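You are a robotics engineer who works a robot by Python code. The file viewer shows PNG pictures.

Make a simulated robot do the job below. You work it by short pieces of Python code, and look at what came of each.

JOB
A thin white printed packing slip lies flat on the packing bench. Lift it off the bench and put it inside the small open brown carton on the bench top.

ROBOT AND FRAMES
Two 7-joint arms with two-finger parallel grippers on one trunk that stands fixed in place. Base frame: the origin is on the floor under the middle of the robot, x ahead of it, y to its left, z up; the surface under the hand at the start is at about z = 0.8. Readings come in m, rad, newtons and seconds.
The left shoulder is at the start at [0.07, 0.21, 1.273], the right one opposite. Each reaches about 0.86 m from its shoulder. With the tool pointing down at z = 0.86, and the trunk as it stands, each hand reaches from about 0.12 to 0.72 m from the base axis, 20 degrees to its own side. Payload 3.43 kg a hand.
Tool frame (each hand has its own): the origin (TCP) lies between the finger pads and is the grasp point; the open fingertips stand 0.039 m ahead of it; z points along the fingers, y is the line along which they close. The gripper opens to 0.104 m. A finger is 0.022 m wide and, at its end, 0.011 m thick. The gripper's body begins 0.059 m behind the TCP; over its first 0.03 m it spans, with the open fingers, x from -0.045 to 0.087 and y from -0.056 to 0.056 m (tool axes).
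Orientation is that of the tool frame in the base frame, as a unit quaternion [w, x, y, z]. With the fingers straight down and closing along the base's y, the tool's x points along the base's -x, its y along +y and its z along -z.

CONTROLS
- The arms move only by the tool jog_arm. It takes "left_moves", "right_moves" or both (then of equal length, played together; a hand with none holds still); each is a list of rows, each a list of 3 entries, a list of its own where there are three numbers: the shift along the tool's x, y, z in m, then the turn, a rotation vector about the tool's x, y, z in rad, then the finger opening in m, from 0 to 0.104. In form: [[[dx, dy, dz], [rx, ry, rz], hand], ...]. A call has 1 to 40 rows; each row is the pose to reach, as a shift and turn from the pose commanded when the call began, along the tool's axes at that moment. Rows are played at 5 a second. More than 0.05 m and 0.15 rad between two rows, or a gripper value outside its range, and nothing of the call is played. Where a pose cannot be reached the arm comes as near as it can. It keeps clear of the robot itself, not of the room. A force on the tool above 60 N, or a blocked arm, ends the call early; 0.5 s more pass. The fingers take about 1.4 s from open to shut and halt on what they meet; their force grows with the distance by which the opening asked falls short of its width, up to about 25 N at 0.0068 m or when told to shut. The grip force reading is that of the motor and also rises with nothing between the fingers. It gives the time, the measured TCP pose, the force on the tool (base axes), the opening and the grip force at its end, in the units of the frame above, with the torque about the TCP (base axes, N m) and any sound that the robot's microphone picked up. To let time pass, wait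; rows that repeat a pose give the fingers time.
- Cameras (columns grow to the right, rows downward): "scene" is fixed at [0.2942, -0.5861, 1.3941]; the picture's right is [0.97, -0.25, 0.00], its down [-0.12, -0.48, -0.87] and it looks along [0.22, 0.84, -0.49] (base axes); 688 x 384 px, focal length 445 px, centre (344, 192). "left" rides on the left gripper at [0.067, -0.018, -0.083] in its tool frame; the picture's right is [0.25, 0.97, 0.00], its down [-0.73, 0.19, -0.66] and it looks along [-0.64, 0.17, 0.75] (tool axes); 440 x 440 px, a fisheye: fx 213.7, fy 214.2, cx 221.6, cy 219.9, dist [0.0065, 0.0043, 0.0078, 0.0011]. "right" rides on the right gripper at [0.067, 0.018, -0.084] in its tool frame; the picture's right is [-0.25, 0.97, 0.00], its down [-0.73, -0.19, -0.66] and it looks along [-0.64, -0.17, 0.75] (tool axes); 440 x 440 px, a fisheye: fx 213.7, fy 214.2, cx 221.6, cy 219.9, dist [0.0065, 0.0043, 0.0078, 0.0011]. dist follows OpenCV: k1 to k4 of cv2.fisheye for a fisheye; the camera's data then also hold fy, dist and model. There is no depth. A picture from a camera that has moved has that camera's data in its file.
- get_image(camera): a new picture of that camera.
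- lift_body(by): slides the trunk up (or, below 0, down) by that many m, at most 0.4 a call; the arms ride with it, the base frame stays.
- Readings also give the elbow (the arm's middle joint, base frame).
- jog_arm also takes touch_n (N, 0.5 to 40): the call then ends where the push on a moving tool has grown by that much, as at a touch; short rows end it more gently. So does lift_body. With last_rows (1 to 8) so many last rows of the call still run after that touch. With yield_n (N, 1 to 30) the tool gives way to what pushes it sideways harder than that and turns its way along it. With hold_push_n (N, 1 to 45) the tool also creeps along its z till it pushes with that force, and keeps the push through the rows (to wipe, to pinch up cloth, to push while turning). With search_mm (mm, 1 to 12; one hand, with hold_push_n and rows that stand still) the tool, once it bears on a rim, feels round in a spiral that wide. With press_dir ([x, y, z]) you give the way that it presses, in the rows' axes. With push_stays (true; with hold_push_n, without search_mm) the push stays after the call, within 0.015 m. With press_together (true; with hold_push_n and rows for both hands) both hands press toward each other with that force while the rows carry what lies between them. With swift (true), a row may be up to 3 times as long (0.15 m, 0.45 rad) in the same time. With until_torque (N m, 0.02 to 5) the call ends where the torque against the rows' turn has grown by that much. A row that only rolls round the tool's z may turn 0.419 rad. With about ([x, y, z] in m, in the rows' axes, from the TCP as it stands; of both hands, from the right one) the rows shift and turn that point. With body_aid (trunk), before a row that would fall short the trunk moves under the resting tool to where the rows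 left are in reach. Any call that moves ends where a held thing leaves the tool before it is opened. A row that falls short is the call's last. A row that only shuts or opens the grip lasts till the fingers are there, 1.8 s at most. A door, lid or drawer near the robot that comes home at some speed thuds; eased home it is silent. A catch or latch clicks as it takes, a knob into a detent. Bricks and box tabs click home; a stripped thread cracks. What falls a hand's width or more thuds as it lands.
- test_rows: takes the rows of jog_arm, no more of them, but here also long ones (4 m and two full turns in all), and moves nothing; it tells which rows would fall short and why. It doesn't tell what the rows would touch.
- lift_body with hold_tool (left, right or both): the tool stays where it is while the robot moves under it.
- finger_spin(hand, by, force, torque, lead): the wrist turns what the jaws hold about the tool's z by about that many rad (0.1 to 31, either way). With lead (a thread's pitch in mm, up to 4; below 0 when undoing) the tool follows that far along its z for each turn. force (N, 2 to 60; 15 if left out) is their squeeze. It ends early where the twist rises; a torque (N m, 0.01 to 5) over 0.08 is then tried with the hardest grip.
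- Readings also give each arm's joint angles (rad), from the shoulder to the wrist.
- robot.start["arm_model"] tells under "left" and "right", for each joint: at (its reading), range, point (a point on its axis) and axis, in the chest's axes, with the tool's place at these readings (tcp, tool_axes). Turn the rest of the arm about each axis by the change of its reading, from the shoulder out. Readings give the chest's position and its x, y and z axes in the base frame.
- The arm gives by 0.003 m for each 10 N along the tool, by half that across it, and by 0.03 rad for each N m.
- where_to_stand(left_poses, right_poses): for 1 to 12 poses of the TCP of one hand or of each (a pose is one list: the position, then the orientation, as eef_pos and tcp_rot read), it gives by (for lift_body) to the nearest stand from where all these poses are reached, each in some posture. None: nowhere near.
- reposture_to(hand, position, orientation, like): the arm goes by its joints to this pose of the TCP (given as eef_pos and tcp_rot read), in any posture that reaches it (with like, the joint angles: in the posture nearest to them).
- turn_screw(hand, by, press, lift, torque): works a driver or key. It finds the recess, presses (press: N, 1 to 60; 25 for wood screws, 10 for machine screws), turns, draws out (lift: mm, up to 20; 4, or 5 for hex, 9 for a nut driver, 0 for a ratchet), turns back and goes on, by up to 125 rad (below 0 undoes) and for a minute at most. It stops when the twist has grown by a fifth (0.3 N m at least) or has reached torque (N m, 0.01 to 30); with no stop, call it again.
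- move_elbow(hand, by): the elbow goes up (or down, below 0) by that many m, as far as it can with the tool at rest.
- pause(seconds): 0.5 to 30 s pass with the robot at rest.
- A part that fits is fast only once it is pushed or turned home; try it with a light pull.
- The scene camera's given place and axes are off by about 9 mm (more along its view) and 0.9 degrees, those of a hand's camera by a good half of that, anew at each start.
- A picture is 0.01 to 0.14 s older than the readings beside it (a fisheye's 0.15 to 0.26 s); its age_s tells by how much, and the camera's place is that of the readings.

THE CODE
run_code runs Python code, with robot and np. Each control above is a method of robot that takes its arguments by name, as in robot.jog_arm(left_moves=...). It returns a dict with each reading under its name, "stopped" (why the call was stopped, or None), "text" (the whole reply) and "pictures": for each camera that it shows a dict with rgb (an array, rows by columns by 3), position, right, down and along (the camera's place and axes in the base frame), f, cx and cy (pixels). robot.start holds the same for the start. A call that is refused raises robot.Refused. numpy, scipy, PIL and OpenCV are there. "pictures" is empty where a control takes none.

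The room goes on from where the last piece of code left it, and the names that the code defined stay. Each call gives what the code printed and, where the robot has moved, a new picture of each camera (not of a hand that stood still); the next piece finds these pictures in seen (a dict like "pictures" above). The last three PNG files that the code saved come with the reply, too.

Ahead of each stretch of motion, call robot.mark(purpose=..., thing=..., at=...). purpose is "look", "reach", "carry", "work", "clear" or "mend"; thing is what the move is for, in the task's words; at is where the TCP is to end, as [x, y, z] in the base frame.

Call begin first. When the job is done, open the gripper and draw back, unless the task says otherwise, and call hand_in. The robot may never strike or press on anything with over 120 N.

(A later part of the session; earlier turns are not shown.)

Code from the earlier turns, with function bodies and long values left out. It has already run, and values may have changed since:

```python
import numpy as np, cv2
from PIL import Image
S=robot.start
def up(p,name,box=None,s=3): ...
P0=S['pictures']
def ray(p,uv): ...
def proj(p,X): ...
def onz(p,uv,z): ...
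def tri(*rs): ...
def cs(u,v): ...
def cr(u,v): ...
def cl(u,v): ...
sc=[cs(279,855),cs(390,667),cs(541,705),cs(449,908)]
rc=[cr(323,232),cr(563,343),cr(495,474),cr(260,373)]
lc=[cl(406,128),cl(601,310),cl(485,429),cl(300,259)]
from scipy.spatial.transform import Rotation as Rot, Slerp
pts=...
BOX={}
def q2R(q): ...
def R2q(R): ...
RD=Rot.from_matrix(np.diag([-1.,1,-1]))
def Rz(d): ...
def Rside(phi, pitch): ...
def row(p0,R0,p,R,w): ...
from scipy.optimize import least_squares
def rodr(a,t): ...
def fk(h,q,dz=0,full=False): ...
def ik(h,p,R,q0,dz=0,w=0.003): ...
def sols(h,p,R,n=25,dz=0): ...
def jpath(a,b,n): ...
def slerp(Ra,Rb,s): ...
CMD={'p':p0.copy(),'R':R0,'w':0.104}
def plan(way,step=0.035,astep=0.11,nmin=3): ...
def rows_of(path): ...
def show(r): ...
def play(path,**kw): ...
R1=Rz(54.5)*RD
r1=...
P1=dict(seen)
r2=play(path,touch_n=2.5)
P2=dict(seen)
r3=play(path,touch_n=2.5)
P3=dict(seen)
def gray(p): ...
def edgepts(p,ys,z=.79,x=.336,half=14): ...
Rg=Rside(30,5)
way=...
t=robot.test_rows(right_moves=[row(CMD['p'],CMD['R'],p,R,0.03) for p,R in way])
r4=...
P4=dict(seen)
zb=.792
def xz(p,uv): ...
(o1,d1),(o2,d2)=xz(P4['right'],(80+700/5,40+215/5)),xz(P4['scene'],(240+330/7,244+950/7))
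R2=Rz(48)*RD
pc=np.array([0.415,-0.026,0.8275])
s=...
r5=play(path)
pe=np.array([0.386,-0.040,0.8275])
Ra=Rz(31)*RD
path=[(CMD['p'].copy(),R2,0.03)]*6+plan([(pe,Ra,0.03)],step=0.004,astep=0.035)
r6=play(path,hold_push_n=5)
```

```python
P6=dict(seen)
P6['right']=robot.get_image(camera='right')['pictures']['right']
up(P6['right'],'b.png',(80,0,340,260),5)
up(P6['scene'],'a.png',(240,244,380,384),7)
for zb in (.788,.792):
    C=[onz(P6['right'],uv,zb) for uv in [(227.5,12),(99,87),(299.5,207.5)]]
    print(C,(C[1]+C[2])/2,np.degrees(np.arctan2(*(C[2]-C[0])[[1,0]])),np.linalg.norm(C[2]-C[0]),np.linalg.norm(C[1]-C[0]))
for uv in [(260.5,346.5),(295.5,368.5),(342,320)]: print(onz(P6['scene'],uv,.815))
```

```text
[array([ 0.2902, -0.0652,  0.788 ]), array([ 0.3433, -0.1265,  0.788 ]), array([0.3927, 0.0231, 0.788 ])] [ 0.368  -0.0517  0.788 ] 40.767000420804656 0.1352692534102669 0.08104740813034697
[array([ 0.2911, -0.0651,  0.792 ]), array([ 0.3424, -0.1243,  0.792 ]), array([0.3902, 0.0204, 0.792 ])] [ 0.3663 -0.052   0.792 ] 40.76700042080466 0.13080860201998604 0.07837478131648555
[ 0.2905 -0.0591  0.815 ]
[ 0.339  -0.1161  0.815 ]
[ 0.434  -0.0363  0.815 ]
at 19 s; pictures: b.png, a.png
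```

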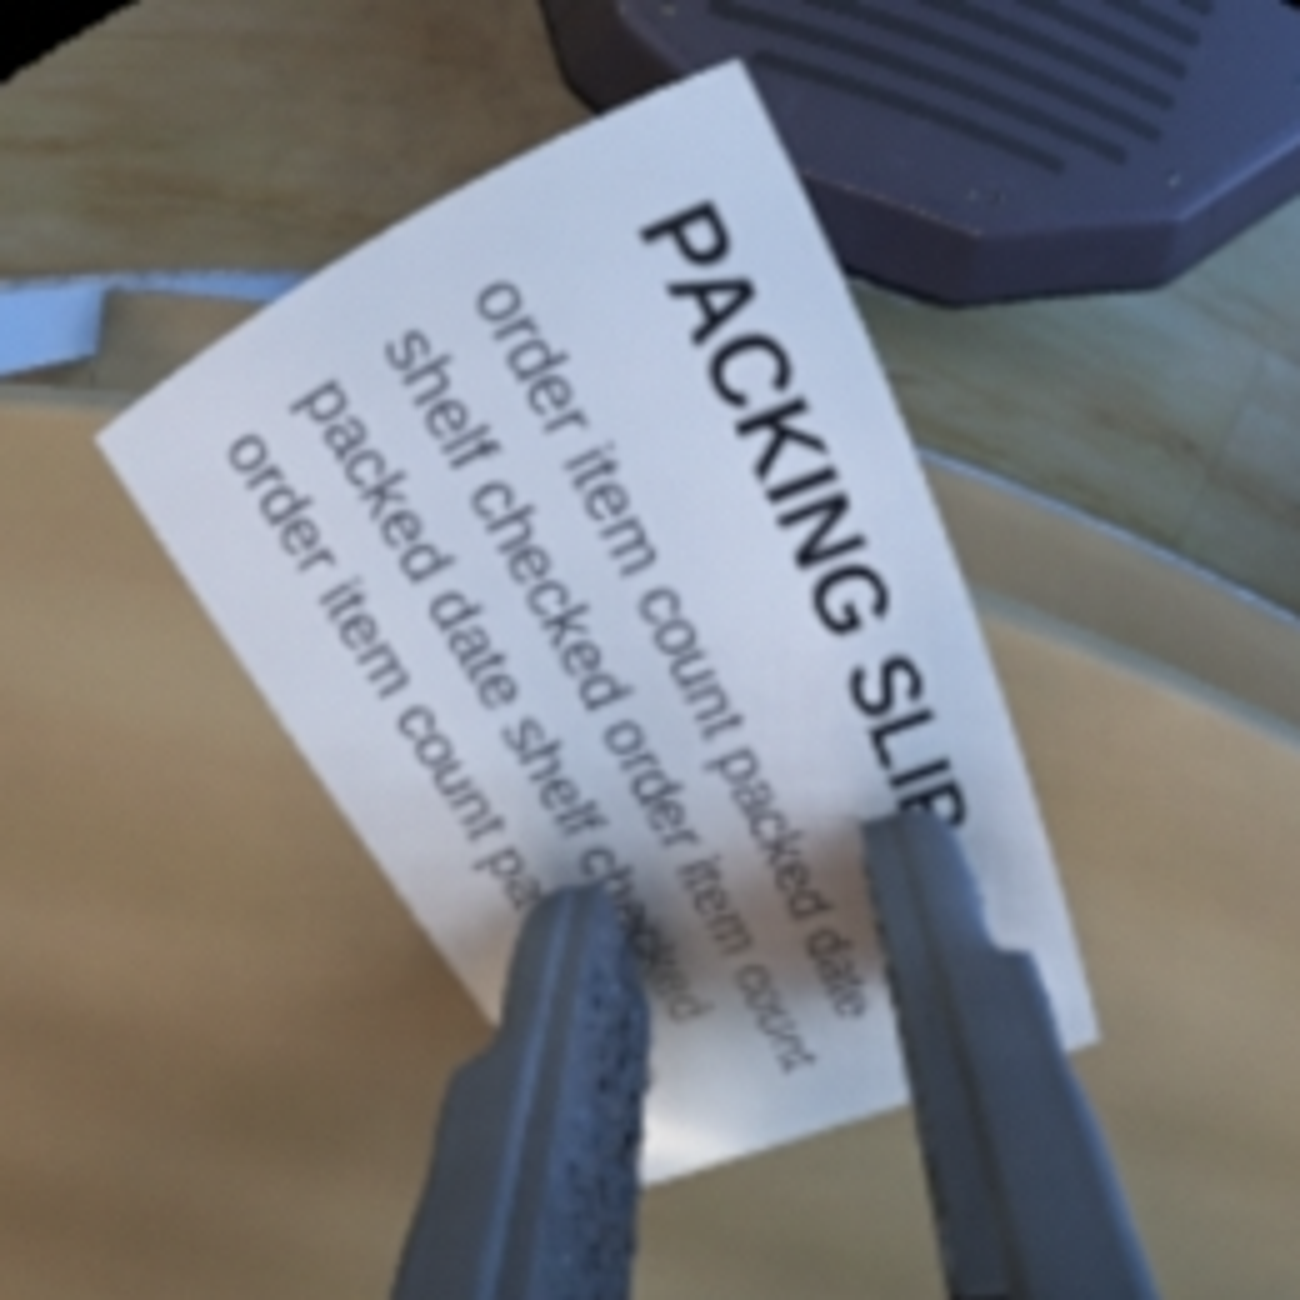

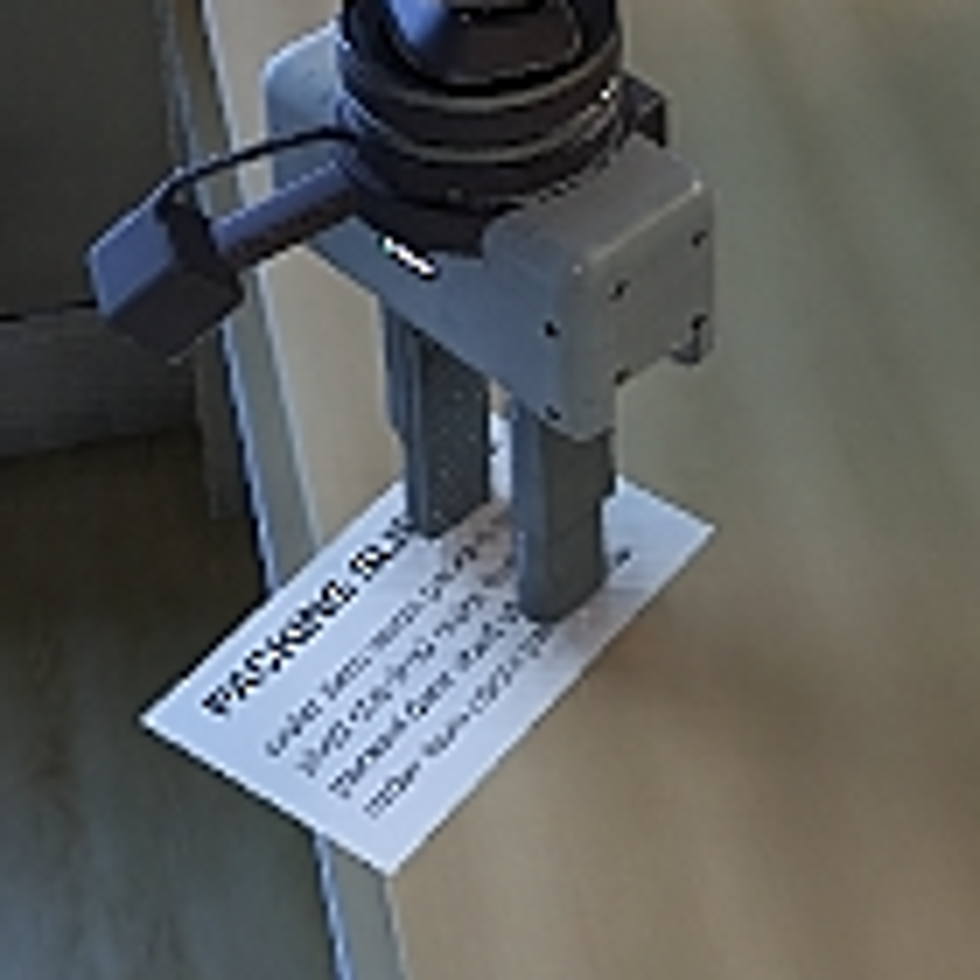

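```python
def cc(x0,y0,s): return lambda u,v:(x0+(u+.5)/s-.5,y0+(v+.5)/s-.5)
def corr(p,x,dp=0):
    M=np.stack([p['right'],p['down'],p['along']],1);M2=M@Rot.from_rotvec(x[3:6]).as_matrix()
    q=dict(p);q.update(position=p['position']+M@x[:3]+dp,right=M2[:,0],down=M2[:,1],along=M2[:,2]);return q
RV=[P0['right'],P1['right'],P2['right'],P3['right'],P4['right'],P6['right']];RR_=[S,r1,r2,r3,r4,r6]
c3=cc(0,0,3);obs=[]  # cam, name, uv
for n,a,b,c in zip('ABCD',sc,rc,lc): obs+=[('s',n,a),(0,n,b),('l',n,c)]
obs+=[(1,'A',c3(725,146)),(1,'D',c3(457,227)),(2,'A',c3(753,125)),(2,'D',c3(351,262)),(3,'A',cc(90,20,5)(838,94)),(3,'D',cc(90,20,5)(126,331))]
a4=cc(80,40,5);s7=cc(240,244,7);a6=cc(80,0,5)
obs+=[(4,'A4',a4(638,292)),(4,'D4',a4(154,655)),(4,'C4',a4(686,1163)),('s','A4',s7(266,695)),('s','D4',s7(543,826)),('s','C4',s7(795,467)),('l','C4',cc(40,0,5)(448,374))]
obs+=[(5,'A6',a6(740,57)),(5,'D6',a6(94,438)),(5,'B6',a6(1100,1040)),('s','A6',s7(139,719)),('s','D6',s7(390,875)),('s','C6',s7(716,527))]
for k,(a,b,c) in pts.items():
    if a: obs.append(('s',k,cs(*a)))
    if b: obs.append((0,k,cr(*b)))
    if c: obs.append(('l',k,cl(*c)))
obs+=[(1,'botNR',c3(360,750)),(2,'botNR',c3(315,866))]
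names=sorted({o[1] for o in obs});flat=[n for n in names if len(n)<3 or n.startswith('bot')]
cam0=lambda c: P0['scene'] if c=='s' else P0['left'] if c=='l' else RV[c]
X0=np.array([BOX[n] if n in BOX else [onz(cam0(c),uv,.8) for c,m,uv in obs if m==n][0] for n in names])
s0=cc(280,0,7);s3=cc(280,220,7)
# (view, sx, sy, outer, camera, uv)
tips=[(0,1,-1,1,'s',s0(540,887)),(0,-1,-1,1,'s',s0(680,884)),(0,1,1,0,'s',s0(355,664)),(0,-1,1,0,'s',s0(476,657)),
(3,1,1,0,'s',s3(374,622)),(3,1,-1,1,'s',s3(530,661)),(5,1,1,0,'s',s7(435,537)),(5,-1,1,0,'s',s7(490,503)),(5,1,-1,1,'s',s7(550,624)),(5,-1,-1,1,'s',s7(605,588)),
(0,1,1,0,0,cr(626,625)),(0,-1,1,0,0,cr(630,765)),(0,1,-1,0,0,c3(460,540)),(0,-1,-1,0,0,c3(497,612)),(2,1,1,0,2,c3(758,493)),(2,1,-1,0,2,c3(598,530)),(2,-1,-1,0,2,c3(629,605)),(5,1,1,0,5,a6(862,822)),(5,1,-1,0,5,a6(600,882))]
EP=[edgepts(v,np.arange(-.2,.3,.05)) for v in RV[:4]]
def unpack(x): return x[:6],x[6:12],x[12:18],x[18:25],x[25:43].reshape(6,3),x[43:].reshape(-1,3)
def res(x):
    xr,xs,xl,(zb,ex,L0,L1,hw,give,th),dp,X=unpack(x)
    cams={i:corr(v,xr,dp[i]) for i,v in enumerate(RV)};cams['s']=corr(P0['scene'],xs);cams['l']=corr(P0['left'],xl)
    r=[xr/([.004]*3+[.008]*3),xl/([.004]*3+[.008]*3),xs/[.007,.007,.012,.013,.013,.013],dp.ravel()/.001,[(L0-.039)/.001,(L1-.039)/.005,(hw-.0105)/.001,give/.002,(th-.011)/.001]]
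    for c,n,uv in obs: r.append((proj(cams[c],X[names.index(n)])-uv)/(.5 if len(n)<3 else 1.2))
    r.append([(X[names.index(n)][2]-zb)/(.002 if n in('A6','botNL','botNR') else .0003) for n in flat])
    TC=[(RV[i]['position']+dp[i]-q2R(RR_[i]['right_tcp_rot']).apply([.0665,.0182,-.0833]),q2R(RR_[i]['right_tcp_rot'])) for i in range(6)]
    for i,sx,sy,o,c,uv in tips:
        t=[sx*hw,sy*(RR_[i]['right_grip_width']/2+give+o*th),L0 if i==0 else L1]
        r.append((proj(cams[c],TC[i][0]+TC[i][1].apply(t))-uv)/1.)
    r.append([(TC[i][0][2]-L1-zb)/.0005 for i in (4,5)])
    for i,e in enumerate(EP): r.append([(onz(cams[i],uv,zb)[0]-ex)/.002 for uv in e])
    return np.concatenate(r)
x0=np.r_[np.zeros(18),.79,.336,.039,.039,.0105,0,.011,np.zeros(18),X0.ravel()]
so=least_squares(res,x0,loss='soft_l1',x_scale=.003)
xr,xs,xl,par,dp,X=unpack(so.x);print(so.cost,len(so.fun),xr,xs,xl,par,dp,sep='\n')
W=dict(zip(names,X))
for k in names: print(k,W[k])
```

```text
22.30497931561174
256
[-0.0048  0.0001 -0.0044 -0.014  -0.0075  0.0006]
[ 0.0014  0.0163 -0.0071 -0.0012  0.007  -0.0005]
[-0.0026 -0.0013  0.0014 -0.0027 -0.0001  0.003 ]
[0.7985 0.34   0.0391 0.027  0.0105 0.0009 0.0102]
[[ 0.0002  0.0001  0.0002]
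 [ 0.0005  0.0007  0.0003]
 [-0.0011  0.      0.0004]
 [-0.0003 -0.0015 -0.0001]
 [ 0.0004 -0.     -0.    ]
 [-0.0001  0.0005 -0.0007]]
A [ 0.3765 -0.0634  0.7985]
A4 [ 0.3213 -0.071   0.7986]
A6 [ 0.2919 -0.0699  0.7988]
B [0.4515 0.041  0.7985]
B6 [0.3893 0.0131 0.7985]
C [ 0.5138 -0.0046  0.7985]
C4 [ 0.4647 -0.0293  0.7985]
C6 [ 0.4388 -0.0452  0.7985]
D [ 0.4389 -0.1084  0.7985]
D4 [ 0.3775 -0.1234  0.7985]
D6 [ 0.3418 -0.1281  0.7985]
Fflap_l [0.6568 0.2027 0.9752]
Fflap_r [0.749  0.1689 0.9751]
Lflap_f [0.6138 0.1935 0.9717]
Lflap_n [0.5435 0.0115 0.9713]
Nflap_l [ 0.5643 -0.0285  0.9733]
Nflap_r [ 0.6591 -0.067   0.9719]
Rflap_f [0.7698 0.1347 0.972 ]
Rflap_n [ 0.6971 -0.0508  0.9766]
botNL [ 0.573  -0.0019  0.7992]
botNR [ 0.6724 -0.0406  0.7986]
rimFL [0.6499 0.1806 0.9248]
rimFR [0.7403 0.1425 0.9278]
rimNL [ 0.5772 -0.0009  0.9275]
rimNR [ 0.6742 -0.0352  0.9252]
at 19 s; pictures: none, as the robot has not moved
```

```python
ZB=0.799;EX=0.340
cen=(W['A6']+W['B6']+W['C6']+W['D6'])/4;u=W['B6']-W['A6']+W['C6']-W['D6'];u[2]=0;u/=np.linalg.norm(u);v=np.array([-u[1],u[0],0])
th=np.degrees(np.arctan2(u[1],u[0]));Rg=Rside(th,0)
pg=cen-0.060*u+0.014*v;pg[2]=0.800;ppre=pg-0.045*u
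print(cen,th,pg,ppre)
CMD.update(p=np.array([0.3855,-0.040,0.8245]),R=Ra,w=0.03)
def tipL(w): return 0.022+0.163*w
def boxpts(lo,hi,n=4): return np.array(np.meshgrid(*[np.linspace(a,b,n) for a,b in zip(lo,hi)])).reshape(3,-1).T
def handpts(w):
    return np.vstack([boxpts([-.011,w/2,-.059],[.011,w/2+.012,tipL(w)],6),boxpts([-.011,-w/2-.012,-.059],[.011,-w/2,tipL(w)],6),boxpts([-.025,-.058,-.11],[.025,.058,-.059],7),boxpts([.045,0,-.11],[.088,.036,-.065]),boxpts([-.047,-.03,-.14],[.04,.03,-.075]),boxpts([-.045,-.045,-.25],[.045,.045,-.15])])
SL=np.array([cen+a*u+b*v for a in np.linspace(-.064,.064,30) for b in np.linspace(-.038,.038,20)])
from scipy.spatial import cKDTree
T=cKDTree(SL)
way1=[([0.384,-0.0405,0.845],Ra,0.03),([0.335,-0.07,0.858],slerp(Ra,Rg,.3),0.03),([0.28,-0.113,0.832],slerp(Ra,Rg,.7),0.03),(ppre,Rg,0.03)]
path1=plan(way1,step=0.015,astep=0.11)
for p,R,w in path1:
    H=p+R.apply(handpts(w));print(p,round(T.query(H)[0].min(),3),round(np.hypot(np.maximum(EX-H[:,0],0),np.maximum(H[:,2]-ZB,0)).min(),3))
print(len(path1),robot.test_rows(right_moves=rows_of(path1))['text'])
bc=(W['rimFL']+W['rimFR']+W['rimNL']+W['rimNR'])/4;bu=np.array([np.cos(np.radians(69)),np.sin(np.radians(69)),0]);bv=np.array([-bu[1],bu[0],0])
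def bp(a,b,z): q=bc+a*bu+b*bv;q[2]=z;return q
for pit in (50,58,66):
  for mid in (0,1,2):
    Rb=Rside(69,pit)
    m=[[([0.37,-0.10,0.93],Rside(50,10)),([0.52,-0.08,1.05],Rside(62,25))],[([0.38,-0.08,0.90],Rside(62,15)),([0.50,-0.06,1.06],Rside(72,30))],[([0.38,-0.08,0.90],Rside(75,20)),([0.48,-0.05,1.05],Rside(85,35))]][mid]
    way=[(p,R) for p,R,w in way1]+[(pg,Rg),(pg+[0,0,.04],Rg)]+m+[(bp(-.04,.014,1.07),Rside(69,40)),(bp(-.015,.014,1.0),Rside(69,(40+2*pit)/3)),(bp(-.005,.014,0.94),Rb),(bp(-.05,.014,1.04),Rside(69,pit-8))]
    print(pit,mid,robot.test_rows(right_moves=[row(CMD['p'],CMD['R'],p,R,0.03) for p,R in way])['text'])
```

```text
[ 0.3654 -0.0575  0.7986] 40.48762652021223 [ 0.3107 -0.0858  0.8   ] [ 0.2765 -0.115   0.8   ]
[ 0.3855 -0.04    0.8264] 0.001 0.0
[ 0.3854 -0.04    0.8311] 0.006 0.005
[ 0.3849 -0.0402  0.8383] 0.013 0.012
[ 0.3841 -0.0405  0.8448] 0.019 0.019
[ 0.3817 -0.0416  0.848 ] 0.022 0.022
[ 0.3758 -0.0449  0.8513] 0.024 0.023
[ 0.3663 -0.0504  0.8543] 0.025 0.024
[ 0.3553 -0.057   0.8563] 0.024 0.024
[ 0.3443 -0.0639  0.8576] 0.023 0.023
[ 0.335 -0.07   0.858] 0.022 0.022
[ 0.3263 -0.0762  0.8572] 0.02 0.023
[ 0.3169 -0.0834  0.8551] 0.017 0.023
[ 0.3074 -0.0909  0.8518] 0.014 0.023
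[ 0.2984 -0.0981  0.8478] 0.014 0.025
[ 0.2906 -0.1046  0.8433] 0.014 0.03
[ 0.2844 -0.1095  0.8385] 0.016 0.034
[ 0.2807 -0.1125  0.8338] 0.017 0.036
[ 0.2794 -0.1134  0.8292] 0.017 0.037
[ 0.2784 -0.1139  0.8242] 0.016 0.037
[ 0.2776 -0.1144  0.8186] 0.015 0.037
[ 0.2771 -0.1147  0.8134] 0.015 0.037
[ 0.2767 -0.1149  0.8089] 0.016 0.037
[ 0.2766 -0.115   0.8052] 0.017 0.036
[ 0.2765 -0.115   0.8025] 0.018 0.036
[ 0.2765 -0.115   0.8007] 0.019 0.036
[ 0.2765 -0.115   0.8   ] 0.02 0.036
26 every row is in reach
50 0 every row is in reach
50 1 every row is in reach
50 2 every row is in reach
58 0 every row is in reach
58 1 every row is in reach
58 2 every row is in reach
66 0 every row is in reach
66 1 every row is in reach
66 2 every row is in reach
at 19 s; pictures: scene
```

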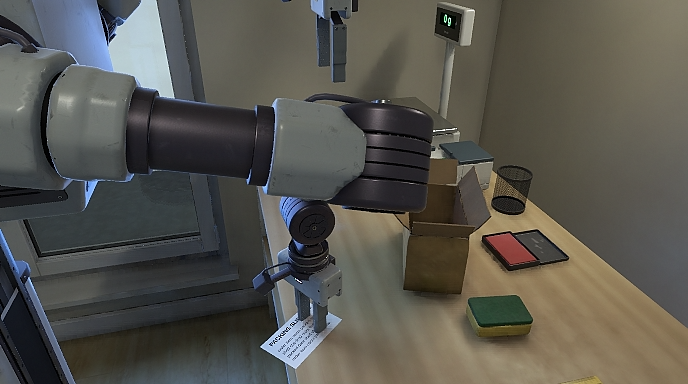

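```python
robot.mark(purpose='reach',thing='packing slip',at=list(map(float,pg)))
r7=play(path1)
P7=dict(r7['pictures']);P7['right']=robot.get_image(camera='right')['pictures']['right']
def over(p,x,ptsl,name,box=None,s=3):
    c=corr(p,x);im=np.asarray(p['rgb'],np.uint8);box=box or (0,0,im.shape[1],im.shape[0])
    im=cv2.resize(im[box[1]:box[3],box[0]:box[2]],None,fx=s,fy=s,interpolation=cv2.INTER_CUBIC)
    for X in ptsl:
        a=(proj(c,X)-box[:2]+.5)*s-.5;cv2.circle(im,(int(a[0]),int(a[1])),4,(255,0,0),1)
    Image.fromarray(im).save(name)
mk=[W[k] for k in('A6','B6','C6','D6')]+[np.array([EX,y,ZB]) for y in np.arange(-.2,.3,.05)]
over(P7['right'],xr,mk,'b.png');over(P7['scene'],xs,mk,'a.png',(160,244,380,384),6)
```

```text
{'stopped': None, 'time': 25.3, 'right_eef_pos': [0.2771, -0.1151, 0.7991], 'right_tcp_rot': [0.297, 0.297, 0.641, 0.642], 'right_force': [-0.2, 0.0, 1.4], 'right_moment': [0.02, 0.02, 0.01], 'right_grip_width': 0.0303, 'right_grasp_force': 0.2, 'right_joint angles': [0.038, 0.744, -1.681, 1.616, 1.087, 0.412, 2.154], 'right_elbow': [0.0776, -0.4274, 0.9911], "right joints allow a turn about the tool's z of": [0.873, -5.236], 'trunk travel left (down, up)': [-0.767, 0.173], 'chest position': [0.0035, -0.0009, 1.2715]}
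Traceback (most recent call last):
  File "code20", line 12, in <module>
    over(P7['right'],xr,mk,'b.png');over(P7['scene'],xs,mk,'a.png',(160,244,380,384),6)
                                         ~~^^^^^^^^^
KeyError: 'scene'
at 25 s; pictures: scene, right, b.png
```

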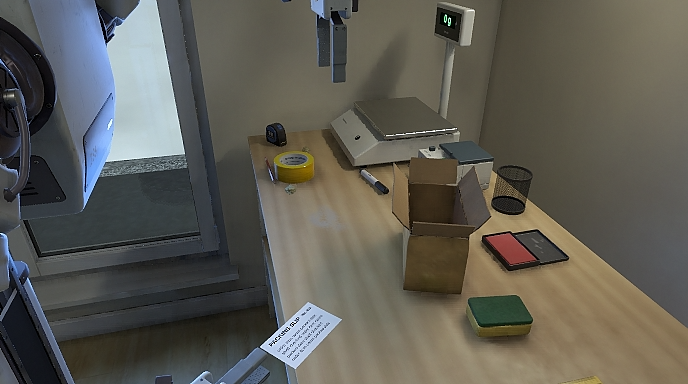

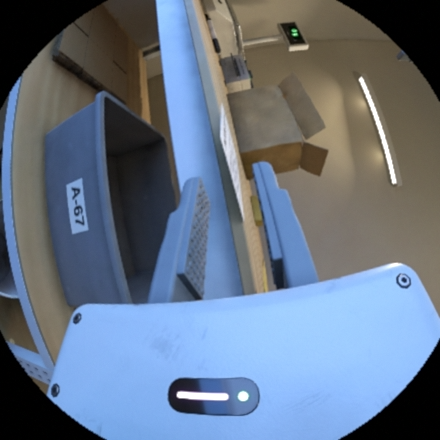

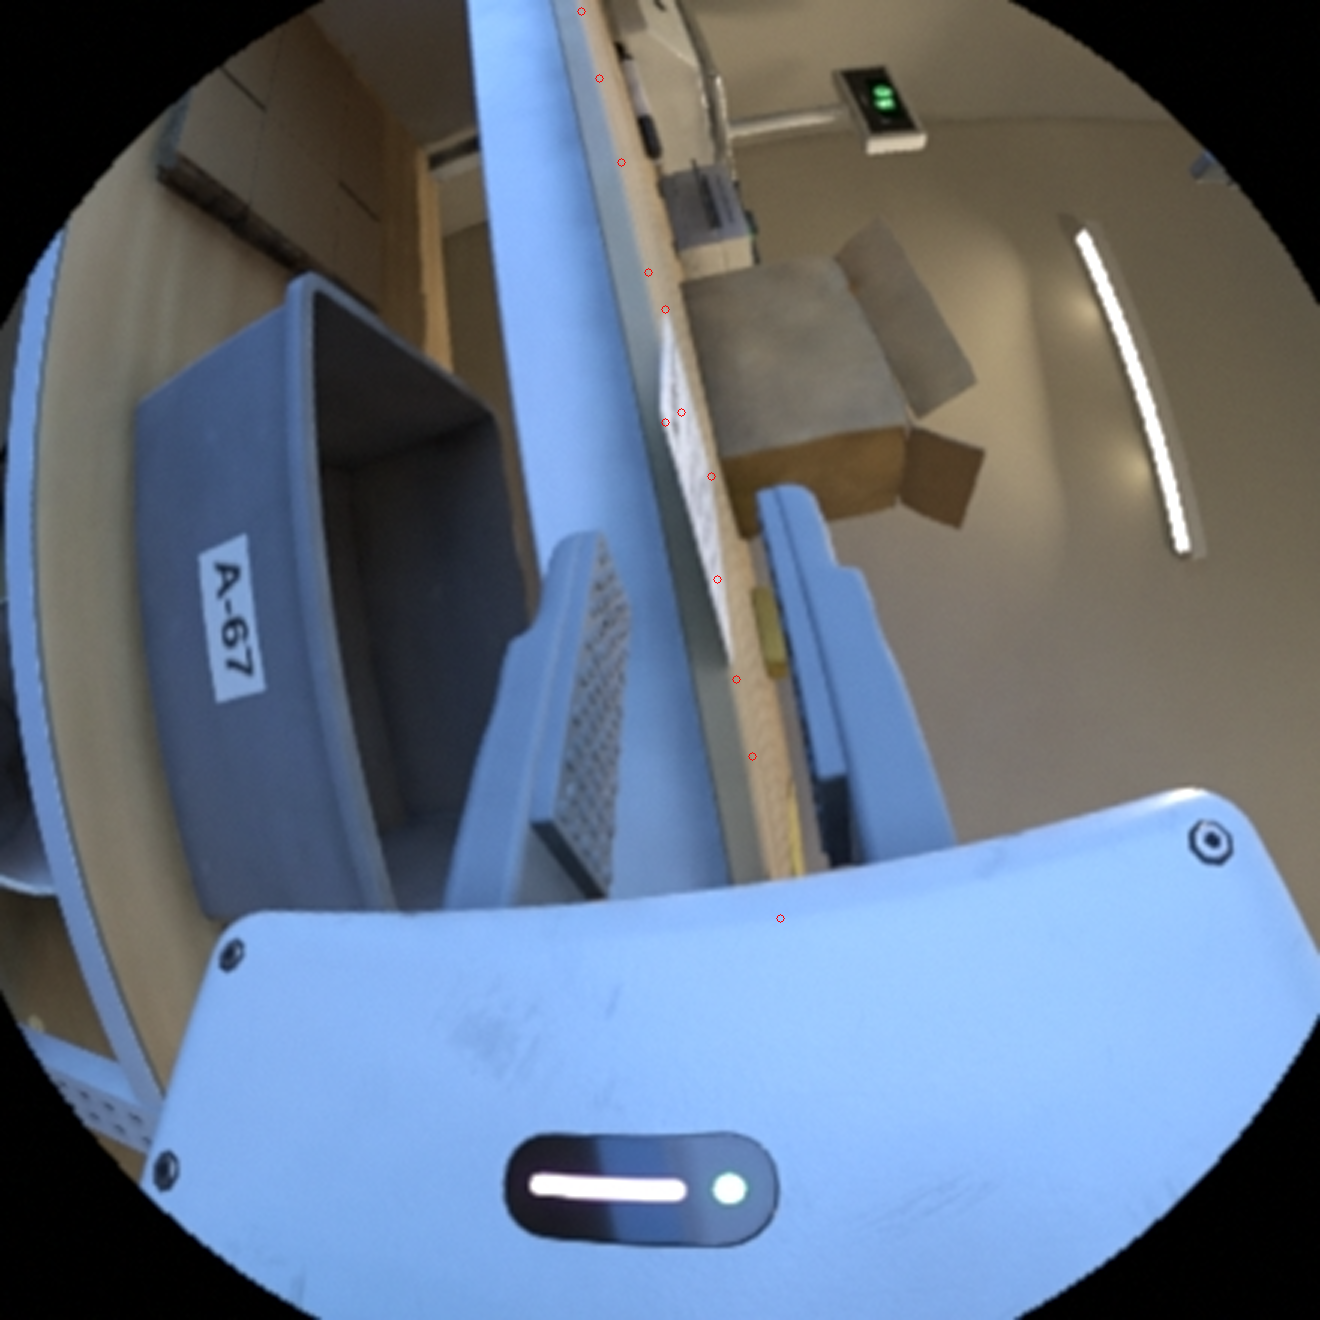

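```python
P7['scene']=seen['scene']
pin=pg-0.004*u
path=plan([(pin,Rg,0.02)],step=0.008)
r8=play(path,touch_n=4)
if not r8['stopped']:
    r9=play([(pg-0.002*u,Rg,0.012),(pg,Rg,0.004),(pg,Rg,0.0)])
def grab(): return {c:robot.get_image(camera=c)['pictures'][c] for c in('scene','right','left')}
P9=grab()
over(P9['right'],xr,mk,'b.png');over(P9['scene'],xs,mk,'a.png',(160,244,380,384),6)
```

```text
{'stopped': None, 'time': 27.6, 'right_eef_pos': [0.3081, -0.0891, 0.7995], 'right_tcp_rot': [0.296, 0.297, 0.641, 0.643], 'right_force': [0.4, -0.4, -0.2], 'right_moment': [0.02, -0.02, 0.0], 'right_grip_width': 0.0203, 'right_grasp_force': 0.1, 'right_joint angles': [0.112, 0.688, -1.688, 1.609, 1.045, 0.337, 2.149], 'right_elbow': [0.0999, -0.4128, 0.9813], "right joints allow a turn about the tool's z of": [0.873, -5.236], 'trunk travel left (down, up)': [-0.767, 0.173], 'chest position': [0.0038, -0.0007, 1.2714]}
{'stopped': None, 'time': 28.8, 'right_eef_pos': [0.3113, -0.0861, 0.8004], 'right_tcp_rot': [0.298, 0.295, 0.64, 0.644], 'right_force': [-0.9, 1.4, 2.3], 'right_moment': [0.0, -0.07, 0.07], 'right_grip_width': 0.0004, 'right_grasp_force': 19.5, 'right_joint angles': [0.117, 0.681, -1.682, 1.602, 1.042, 0.339, 2.147], 'right_elbow': [0.1022, -0.4076, 0.9791], "right joints allow a turn about the tool's z of": [0.873, -5.236], 'trunk travel left (down, up)': [-0.767, 0.173], 'chest position': [0.0034, -0.0005, 1.2714]}
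at 29 s; pictures: scene, right, b.png, a.png
```

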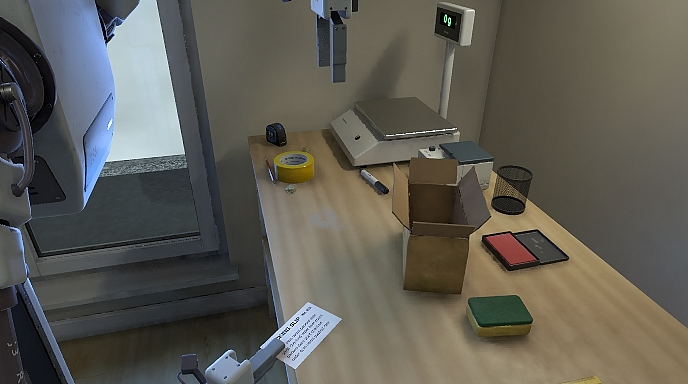

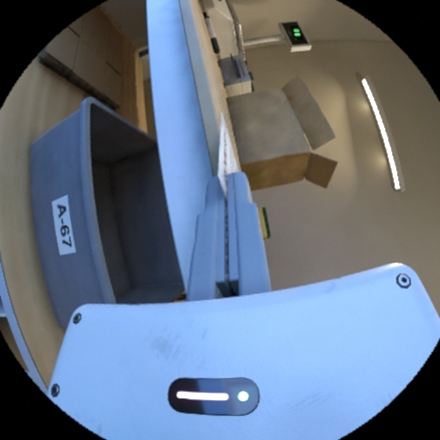

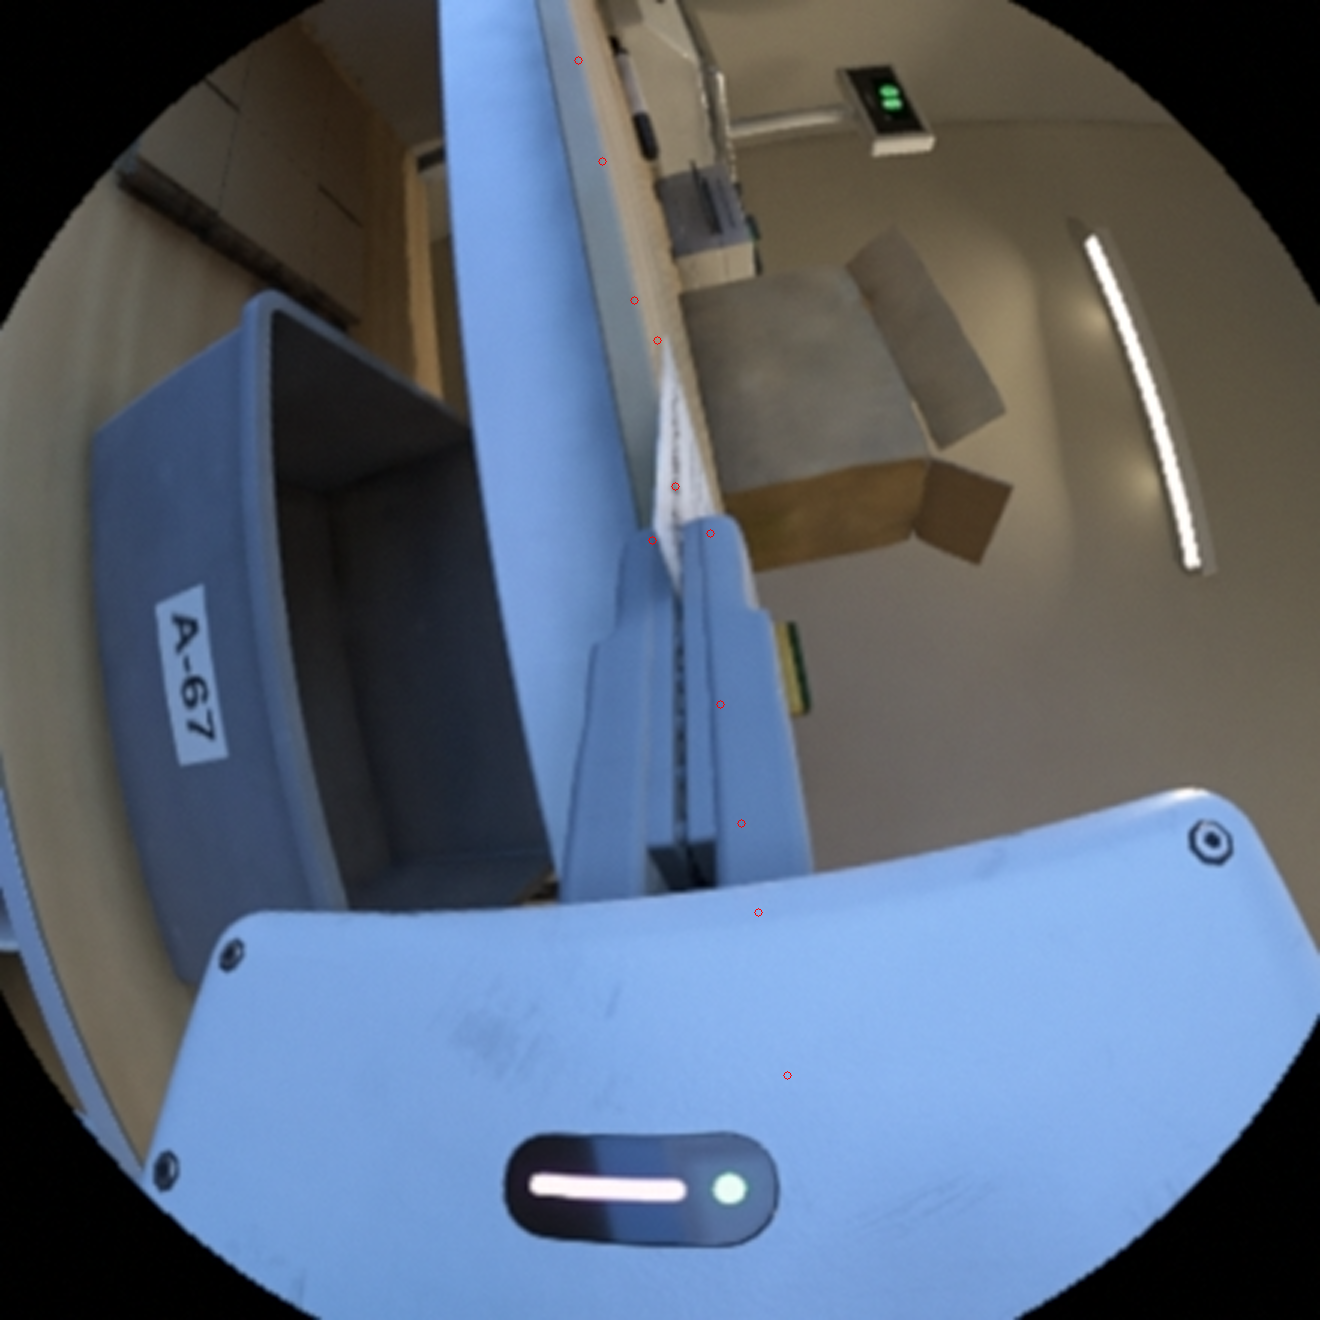

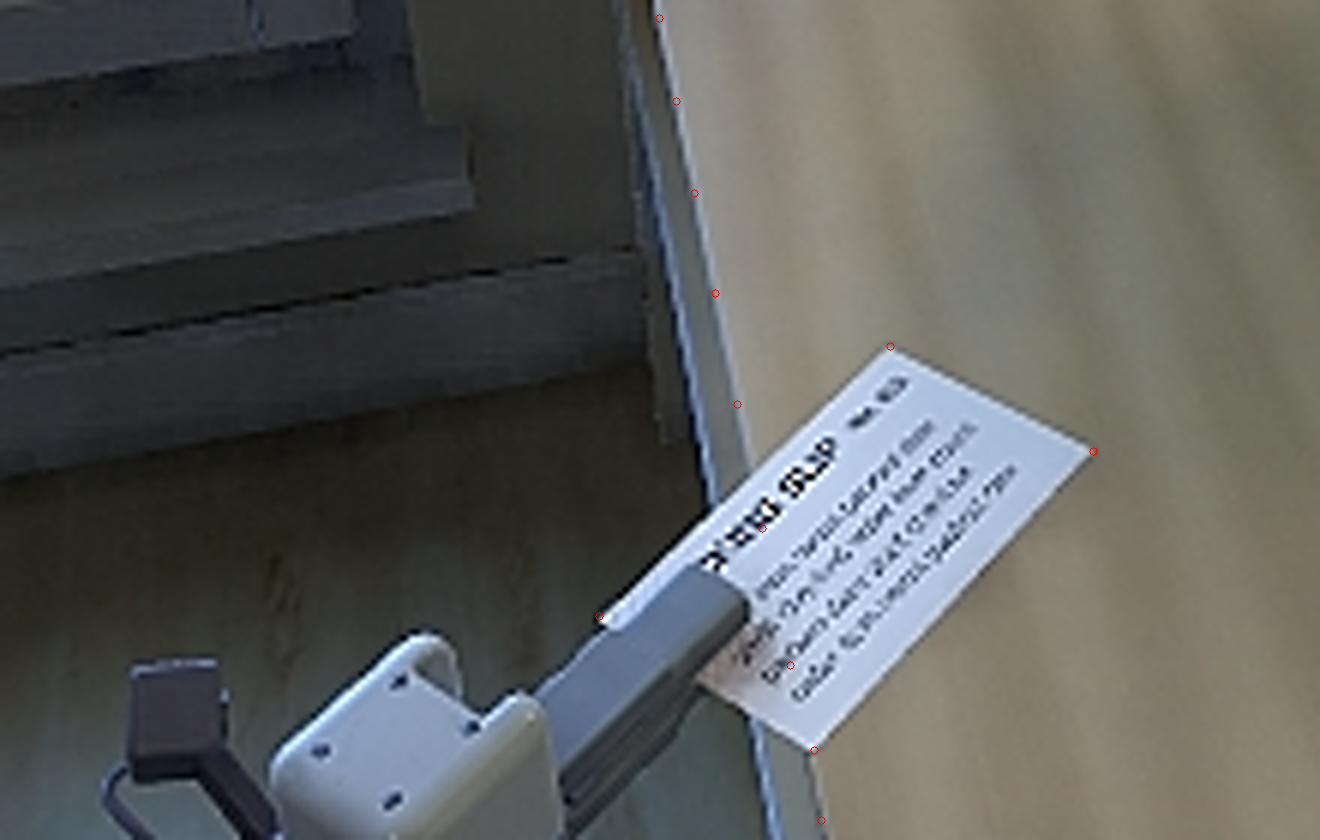

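```python
way2=[(pg+[0,0,.035],Rg,0),([0.38,-0.09,0.95],Rside(52,10),0),([0.50,-0.06,1.08],Rside(64,28),0),(bp(-.045,.014,1.095),Rside(69,48),0)]
path2=plan(way2,step=0.028,astep=0.09)
def quad(a,b,c,d,n=20): return np.array([(1-s)*((1-t)*W[a]+t*W[b])+s*((1-t)*W[c]+t*W[d]) for s in np.linspace(0,1,n) for t in np.linspace(0,1,2*n)])
for k in('NL','NR','FL','FR'): W['b'+k]=np.r_[W['rim'+k][:2],ZB]
CT=cKDTree(np.vstack([quad('rimNL','rimFL','Lflap_n','Lflap_f'),quad('rimNR','rimFR','Rflap_n','Rflap_f'),quad('rimNL','rimNR','Nflap_l','Nflap_r'),quad('rimFL','rimFR','Fflap_l','Fflap_r'),quad('rimNL','rimFL','bNL','bFL'),quad('rimNR','rimFR','bNR','bFR'),quad('rimNL','rimNR','bNL','bNR'),quad('rimFL','rimFR','bFL','bFR')]))
SLt=Rg.inv().apply(SL-pg)
print('clear',min(CT.query(p+R.apply(np.vstack([handpts(0),SLt])))[0].min() for p,R,w in path2))
rest=[(bp(-.02,.014,1.01),Rside(69,58),0),(bp(-.005,.014,0.935),Rside(69,62),0)]
t=robot.test_rows(right_moves=rows_of(path2+rest));print(len(path2),t['text'])
if 'every row' in t['text']:
    robot.mark(purpose='carry',thing='packing slip',at=list(map(float,rest[-1][0])))
    r10=play(path2)
    P10=grab()
    SC=Rg.inv().apply(np.array([W[k] for k in('A6','B6','C6','D6')])-pg);SC[:,1]=0
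    bk=[W[k] for k in pts]
    def mks(r): return bk+list(np.array(r['right_eef_pos'])+q2R(r['right_tcp_rot']).apply(SC))
    over(P10['right'],xr,mks(r10),'b.png');over(P10['scene'],xs,mks(r10),'a.png',(320,60,540,300),5);over(P10['left'],xl,mks(r10),'c.png',(20,90,240,310),5)
```

```text
clear 0.023498091387173906
24 every row is in reach
{'stopped': None, 'time': 34.6, 'right_eef_pos': [0.6309, 0.0356, 1.0958], 'right_tcp_rot': [0.068, 0.17, 0.918, 0.352], 'right_force': [0.2, 0.3, 0.3], 'right_moment': [0.0, 0.03, 0.0], 'right_grip_width': 0.0, 'right_grasp_force': 19.4, 'right_joint angles': [1.473, 0.34, -1.243, 1.361, -1.119, 0.0, 2.904], 'right_elbow': [0.4142, -0.2985, 1.2463], "right joints allow a turn about the tool's z of": [0.175, -6.283], 'trunk travel left (down, up)': [-0.767, 0.173], 'chest position': [0.0063, 0.0012, 1.2723]}
at 35 s; pictures: scene, right, b.png, a.png, c.png
```

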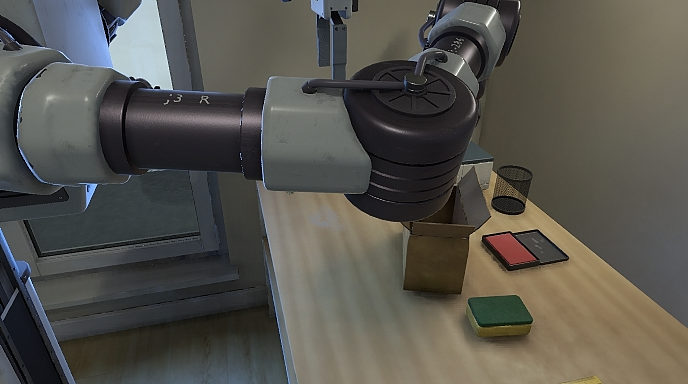

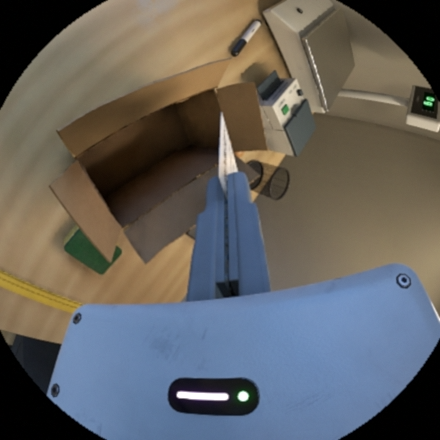

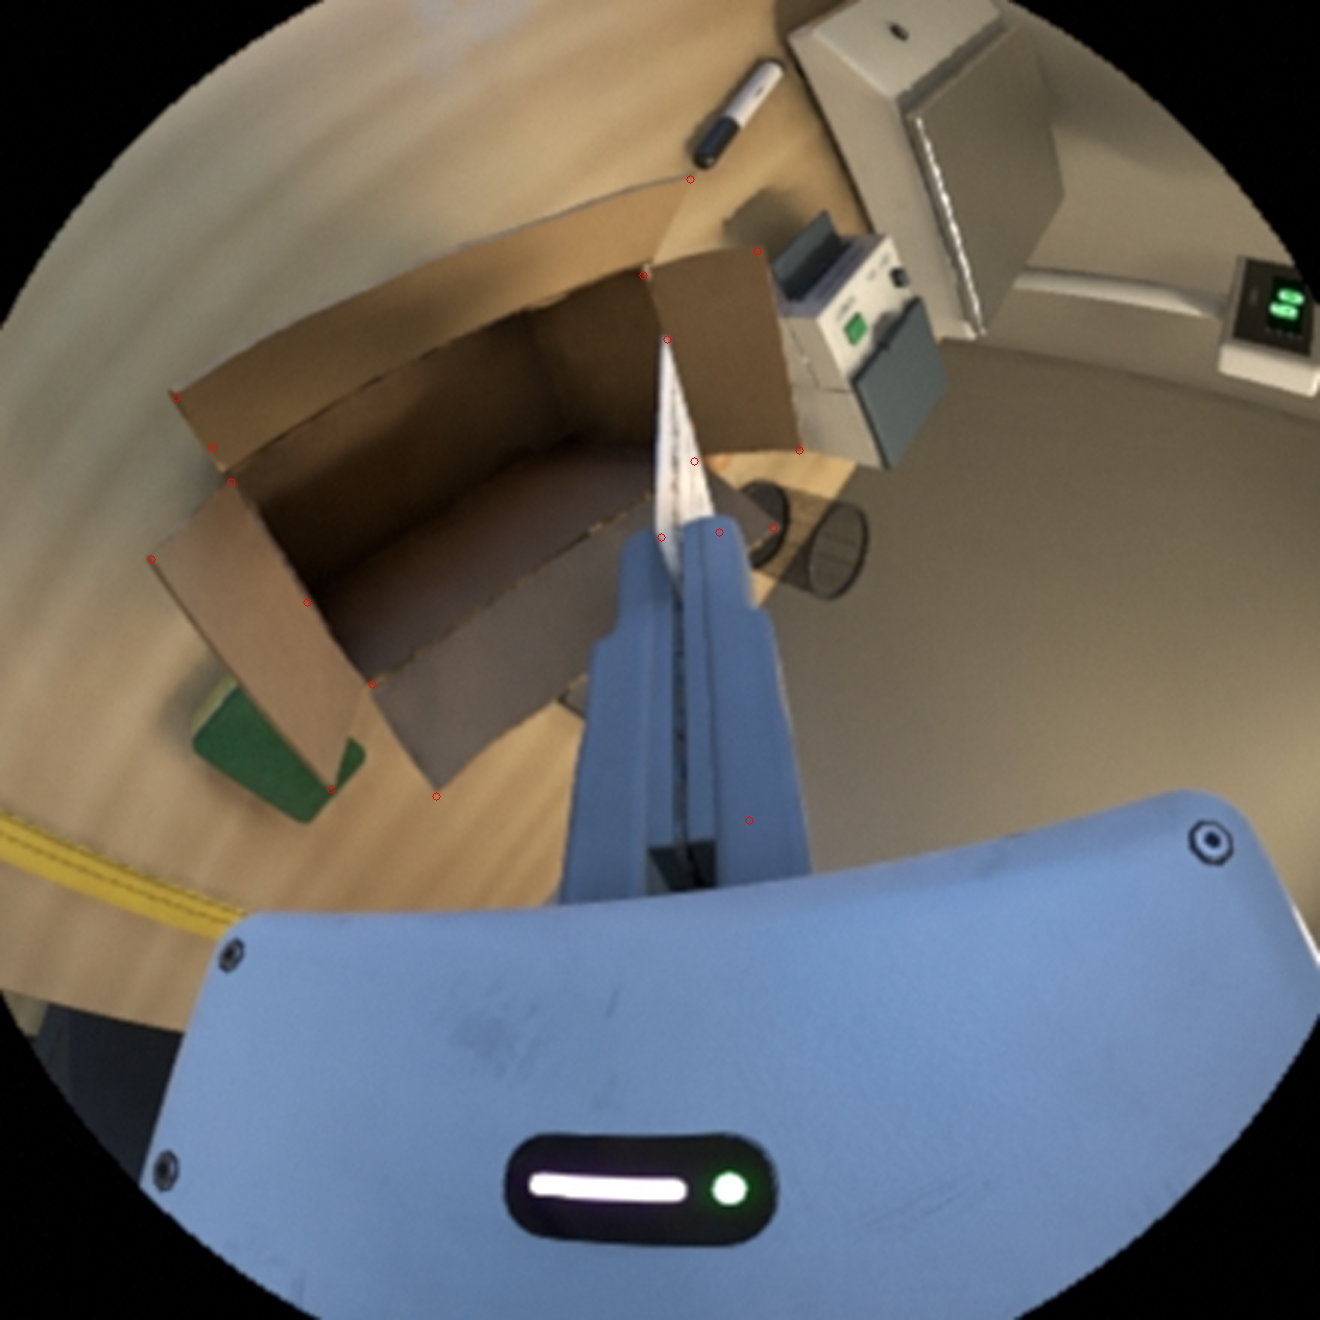

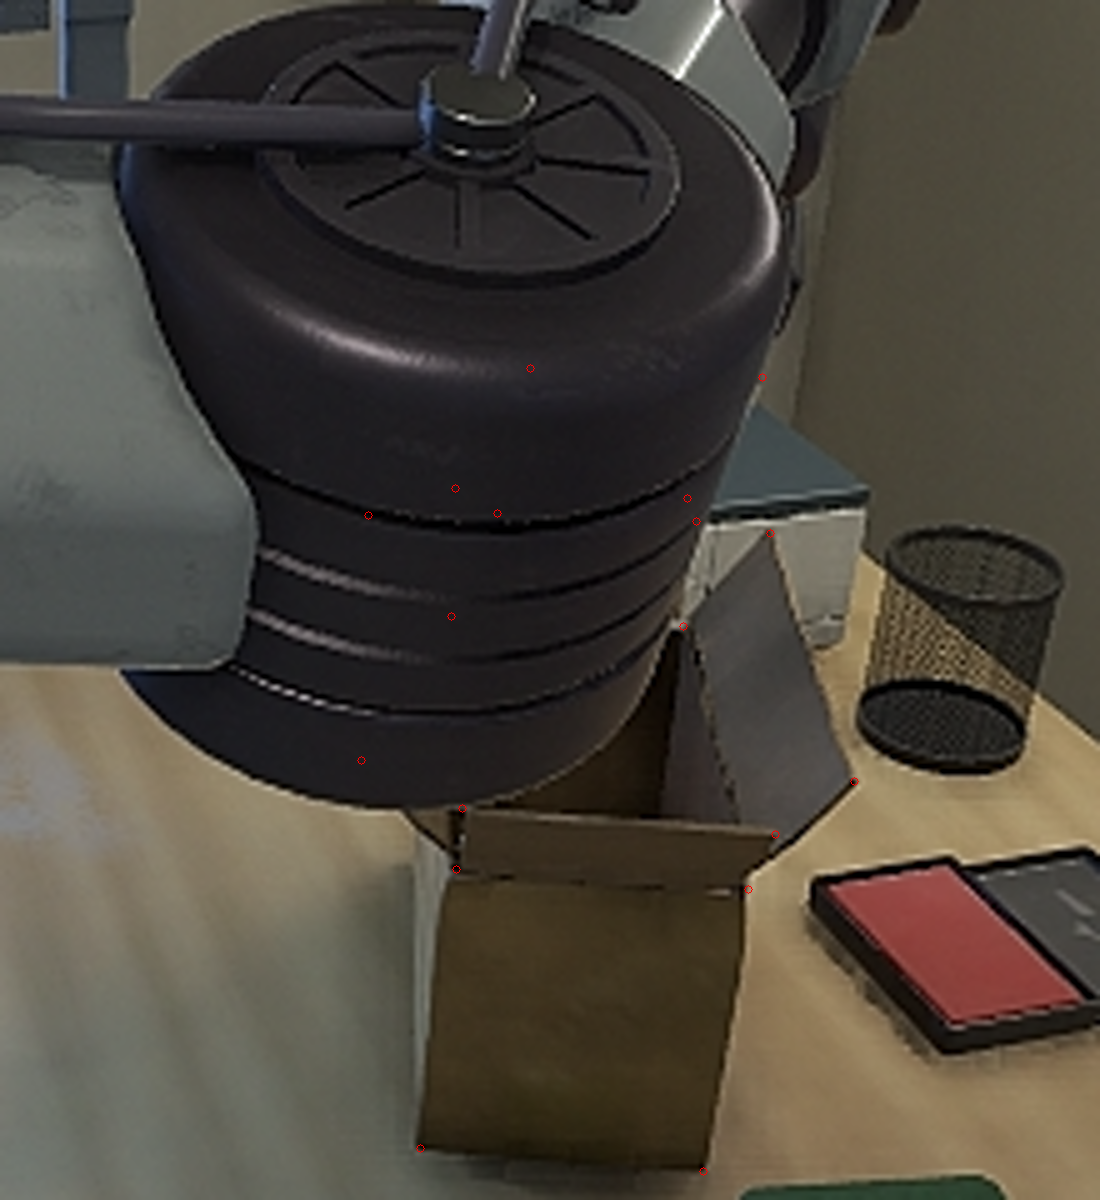

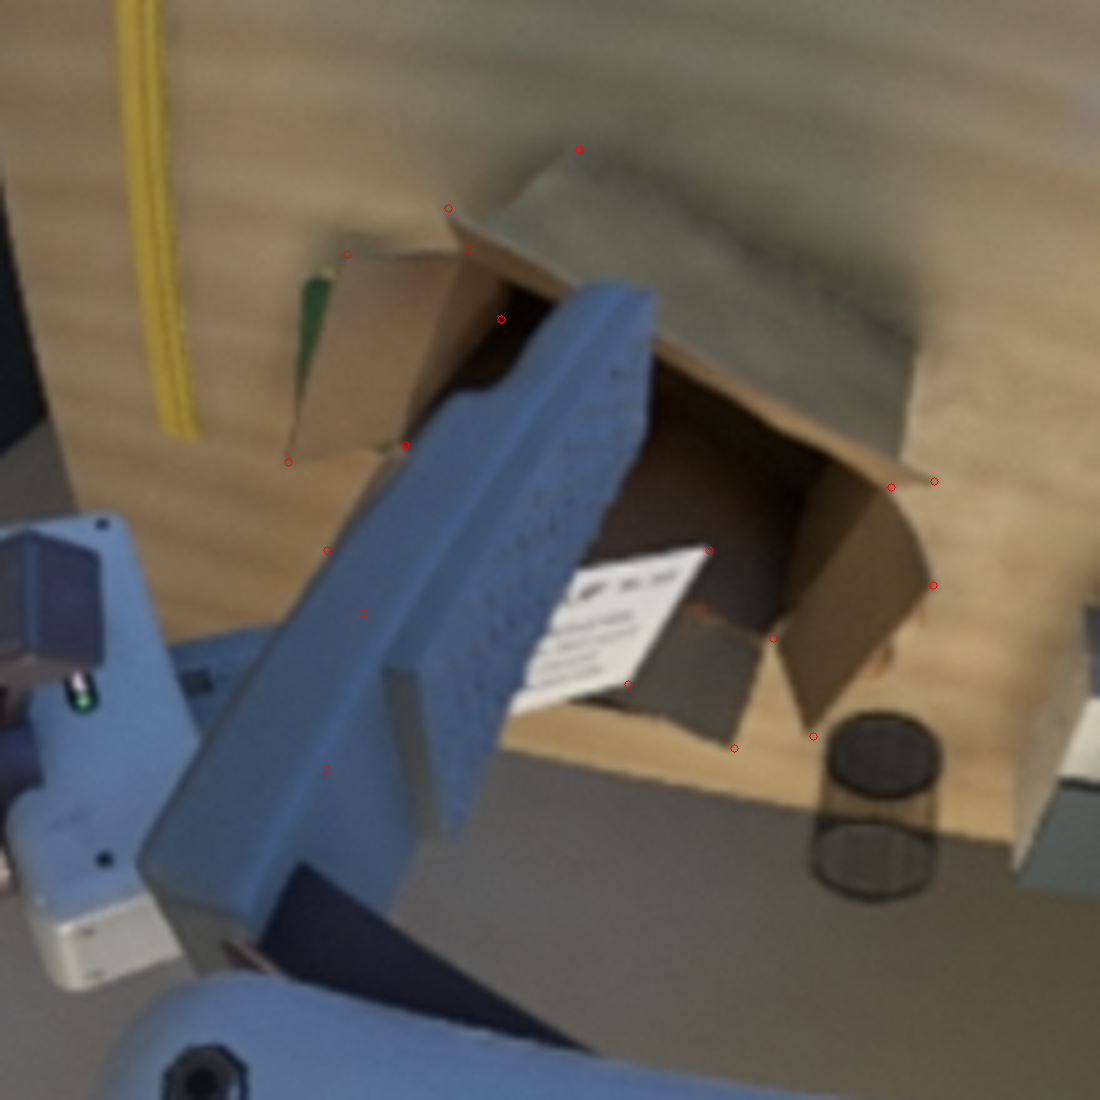

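```python
Rb=Rside(69,62);pb=bp(-.003,.014,0.935)
path3=plan([(bp(-.024,.014,1.015),Rside(69,57),0),(pb,Rb,0)],step=0.016,astep=0.06)
print('hand',min(CT.query(p+R.apply(handpts(0)))[0].min() for p,R,w in path3),'slip',min(CT.query(p+R.apply(SLt))[0].min() for p,R,w in path3))
t=robot.test_rows(right_moves=rows_of(path3));print(len(path3),t['text'])
if 'every row' in t['text']:
    r11=play(path3)
    P11=grab()
    over(P11['right'],xr,mks(r11),'b.png');over(P11['left'],xl,mks(r11),'c.png',(20,90,240,310),5)
```

```text
hand 0.020971268066571878 slip 0.011564227606635662
14 every row is in reach
{'stopped': None, 'time': 38.5, 'right_eef_pos': [0.6465, 0.0738, 0.9361], 'right_tcp_rot': [0.045, 0.176, 0.954, 0.24], 'right_force': [-0.5, 0.6, -1.0], 'right_moment': [-0.01, 0.02, -0.02], 'right_grip_width': 0.0, 'right_grasp_force': 19.5, 'right_joint angles': [1.347, 0.021, -1.419, 0.813, -1.072, -0.037, 2.635], 'right_elbow': [0.4194, -0.1876, 1.1997], "right joints allow a turn about the tool's z of": [1.571, -6.283], 'trunk travel left (down, up)': [-0.767, 0.173], 'chest position': [0.0062, 0.0006, 1.2729]}
at 39 s; pictures: scene, right, b.png, c.png
```

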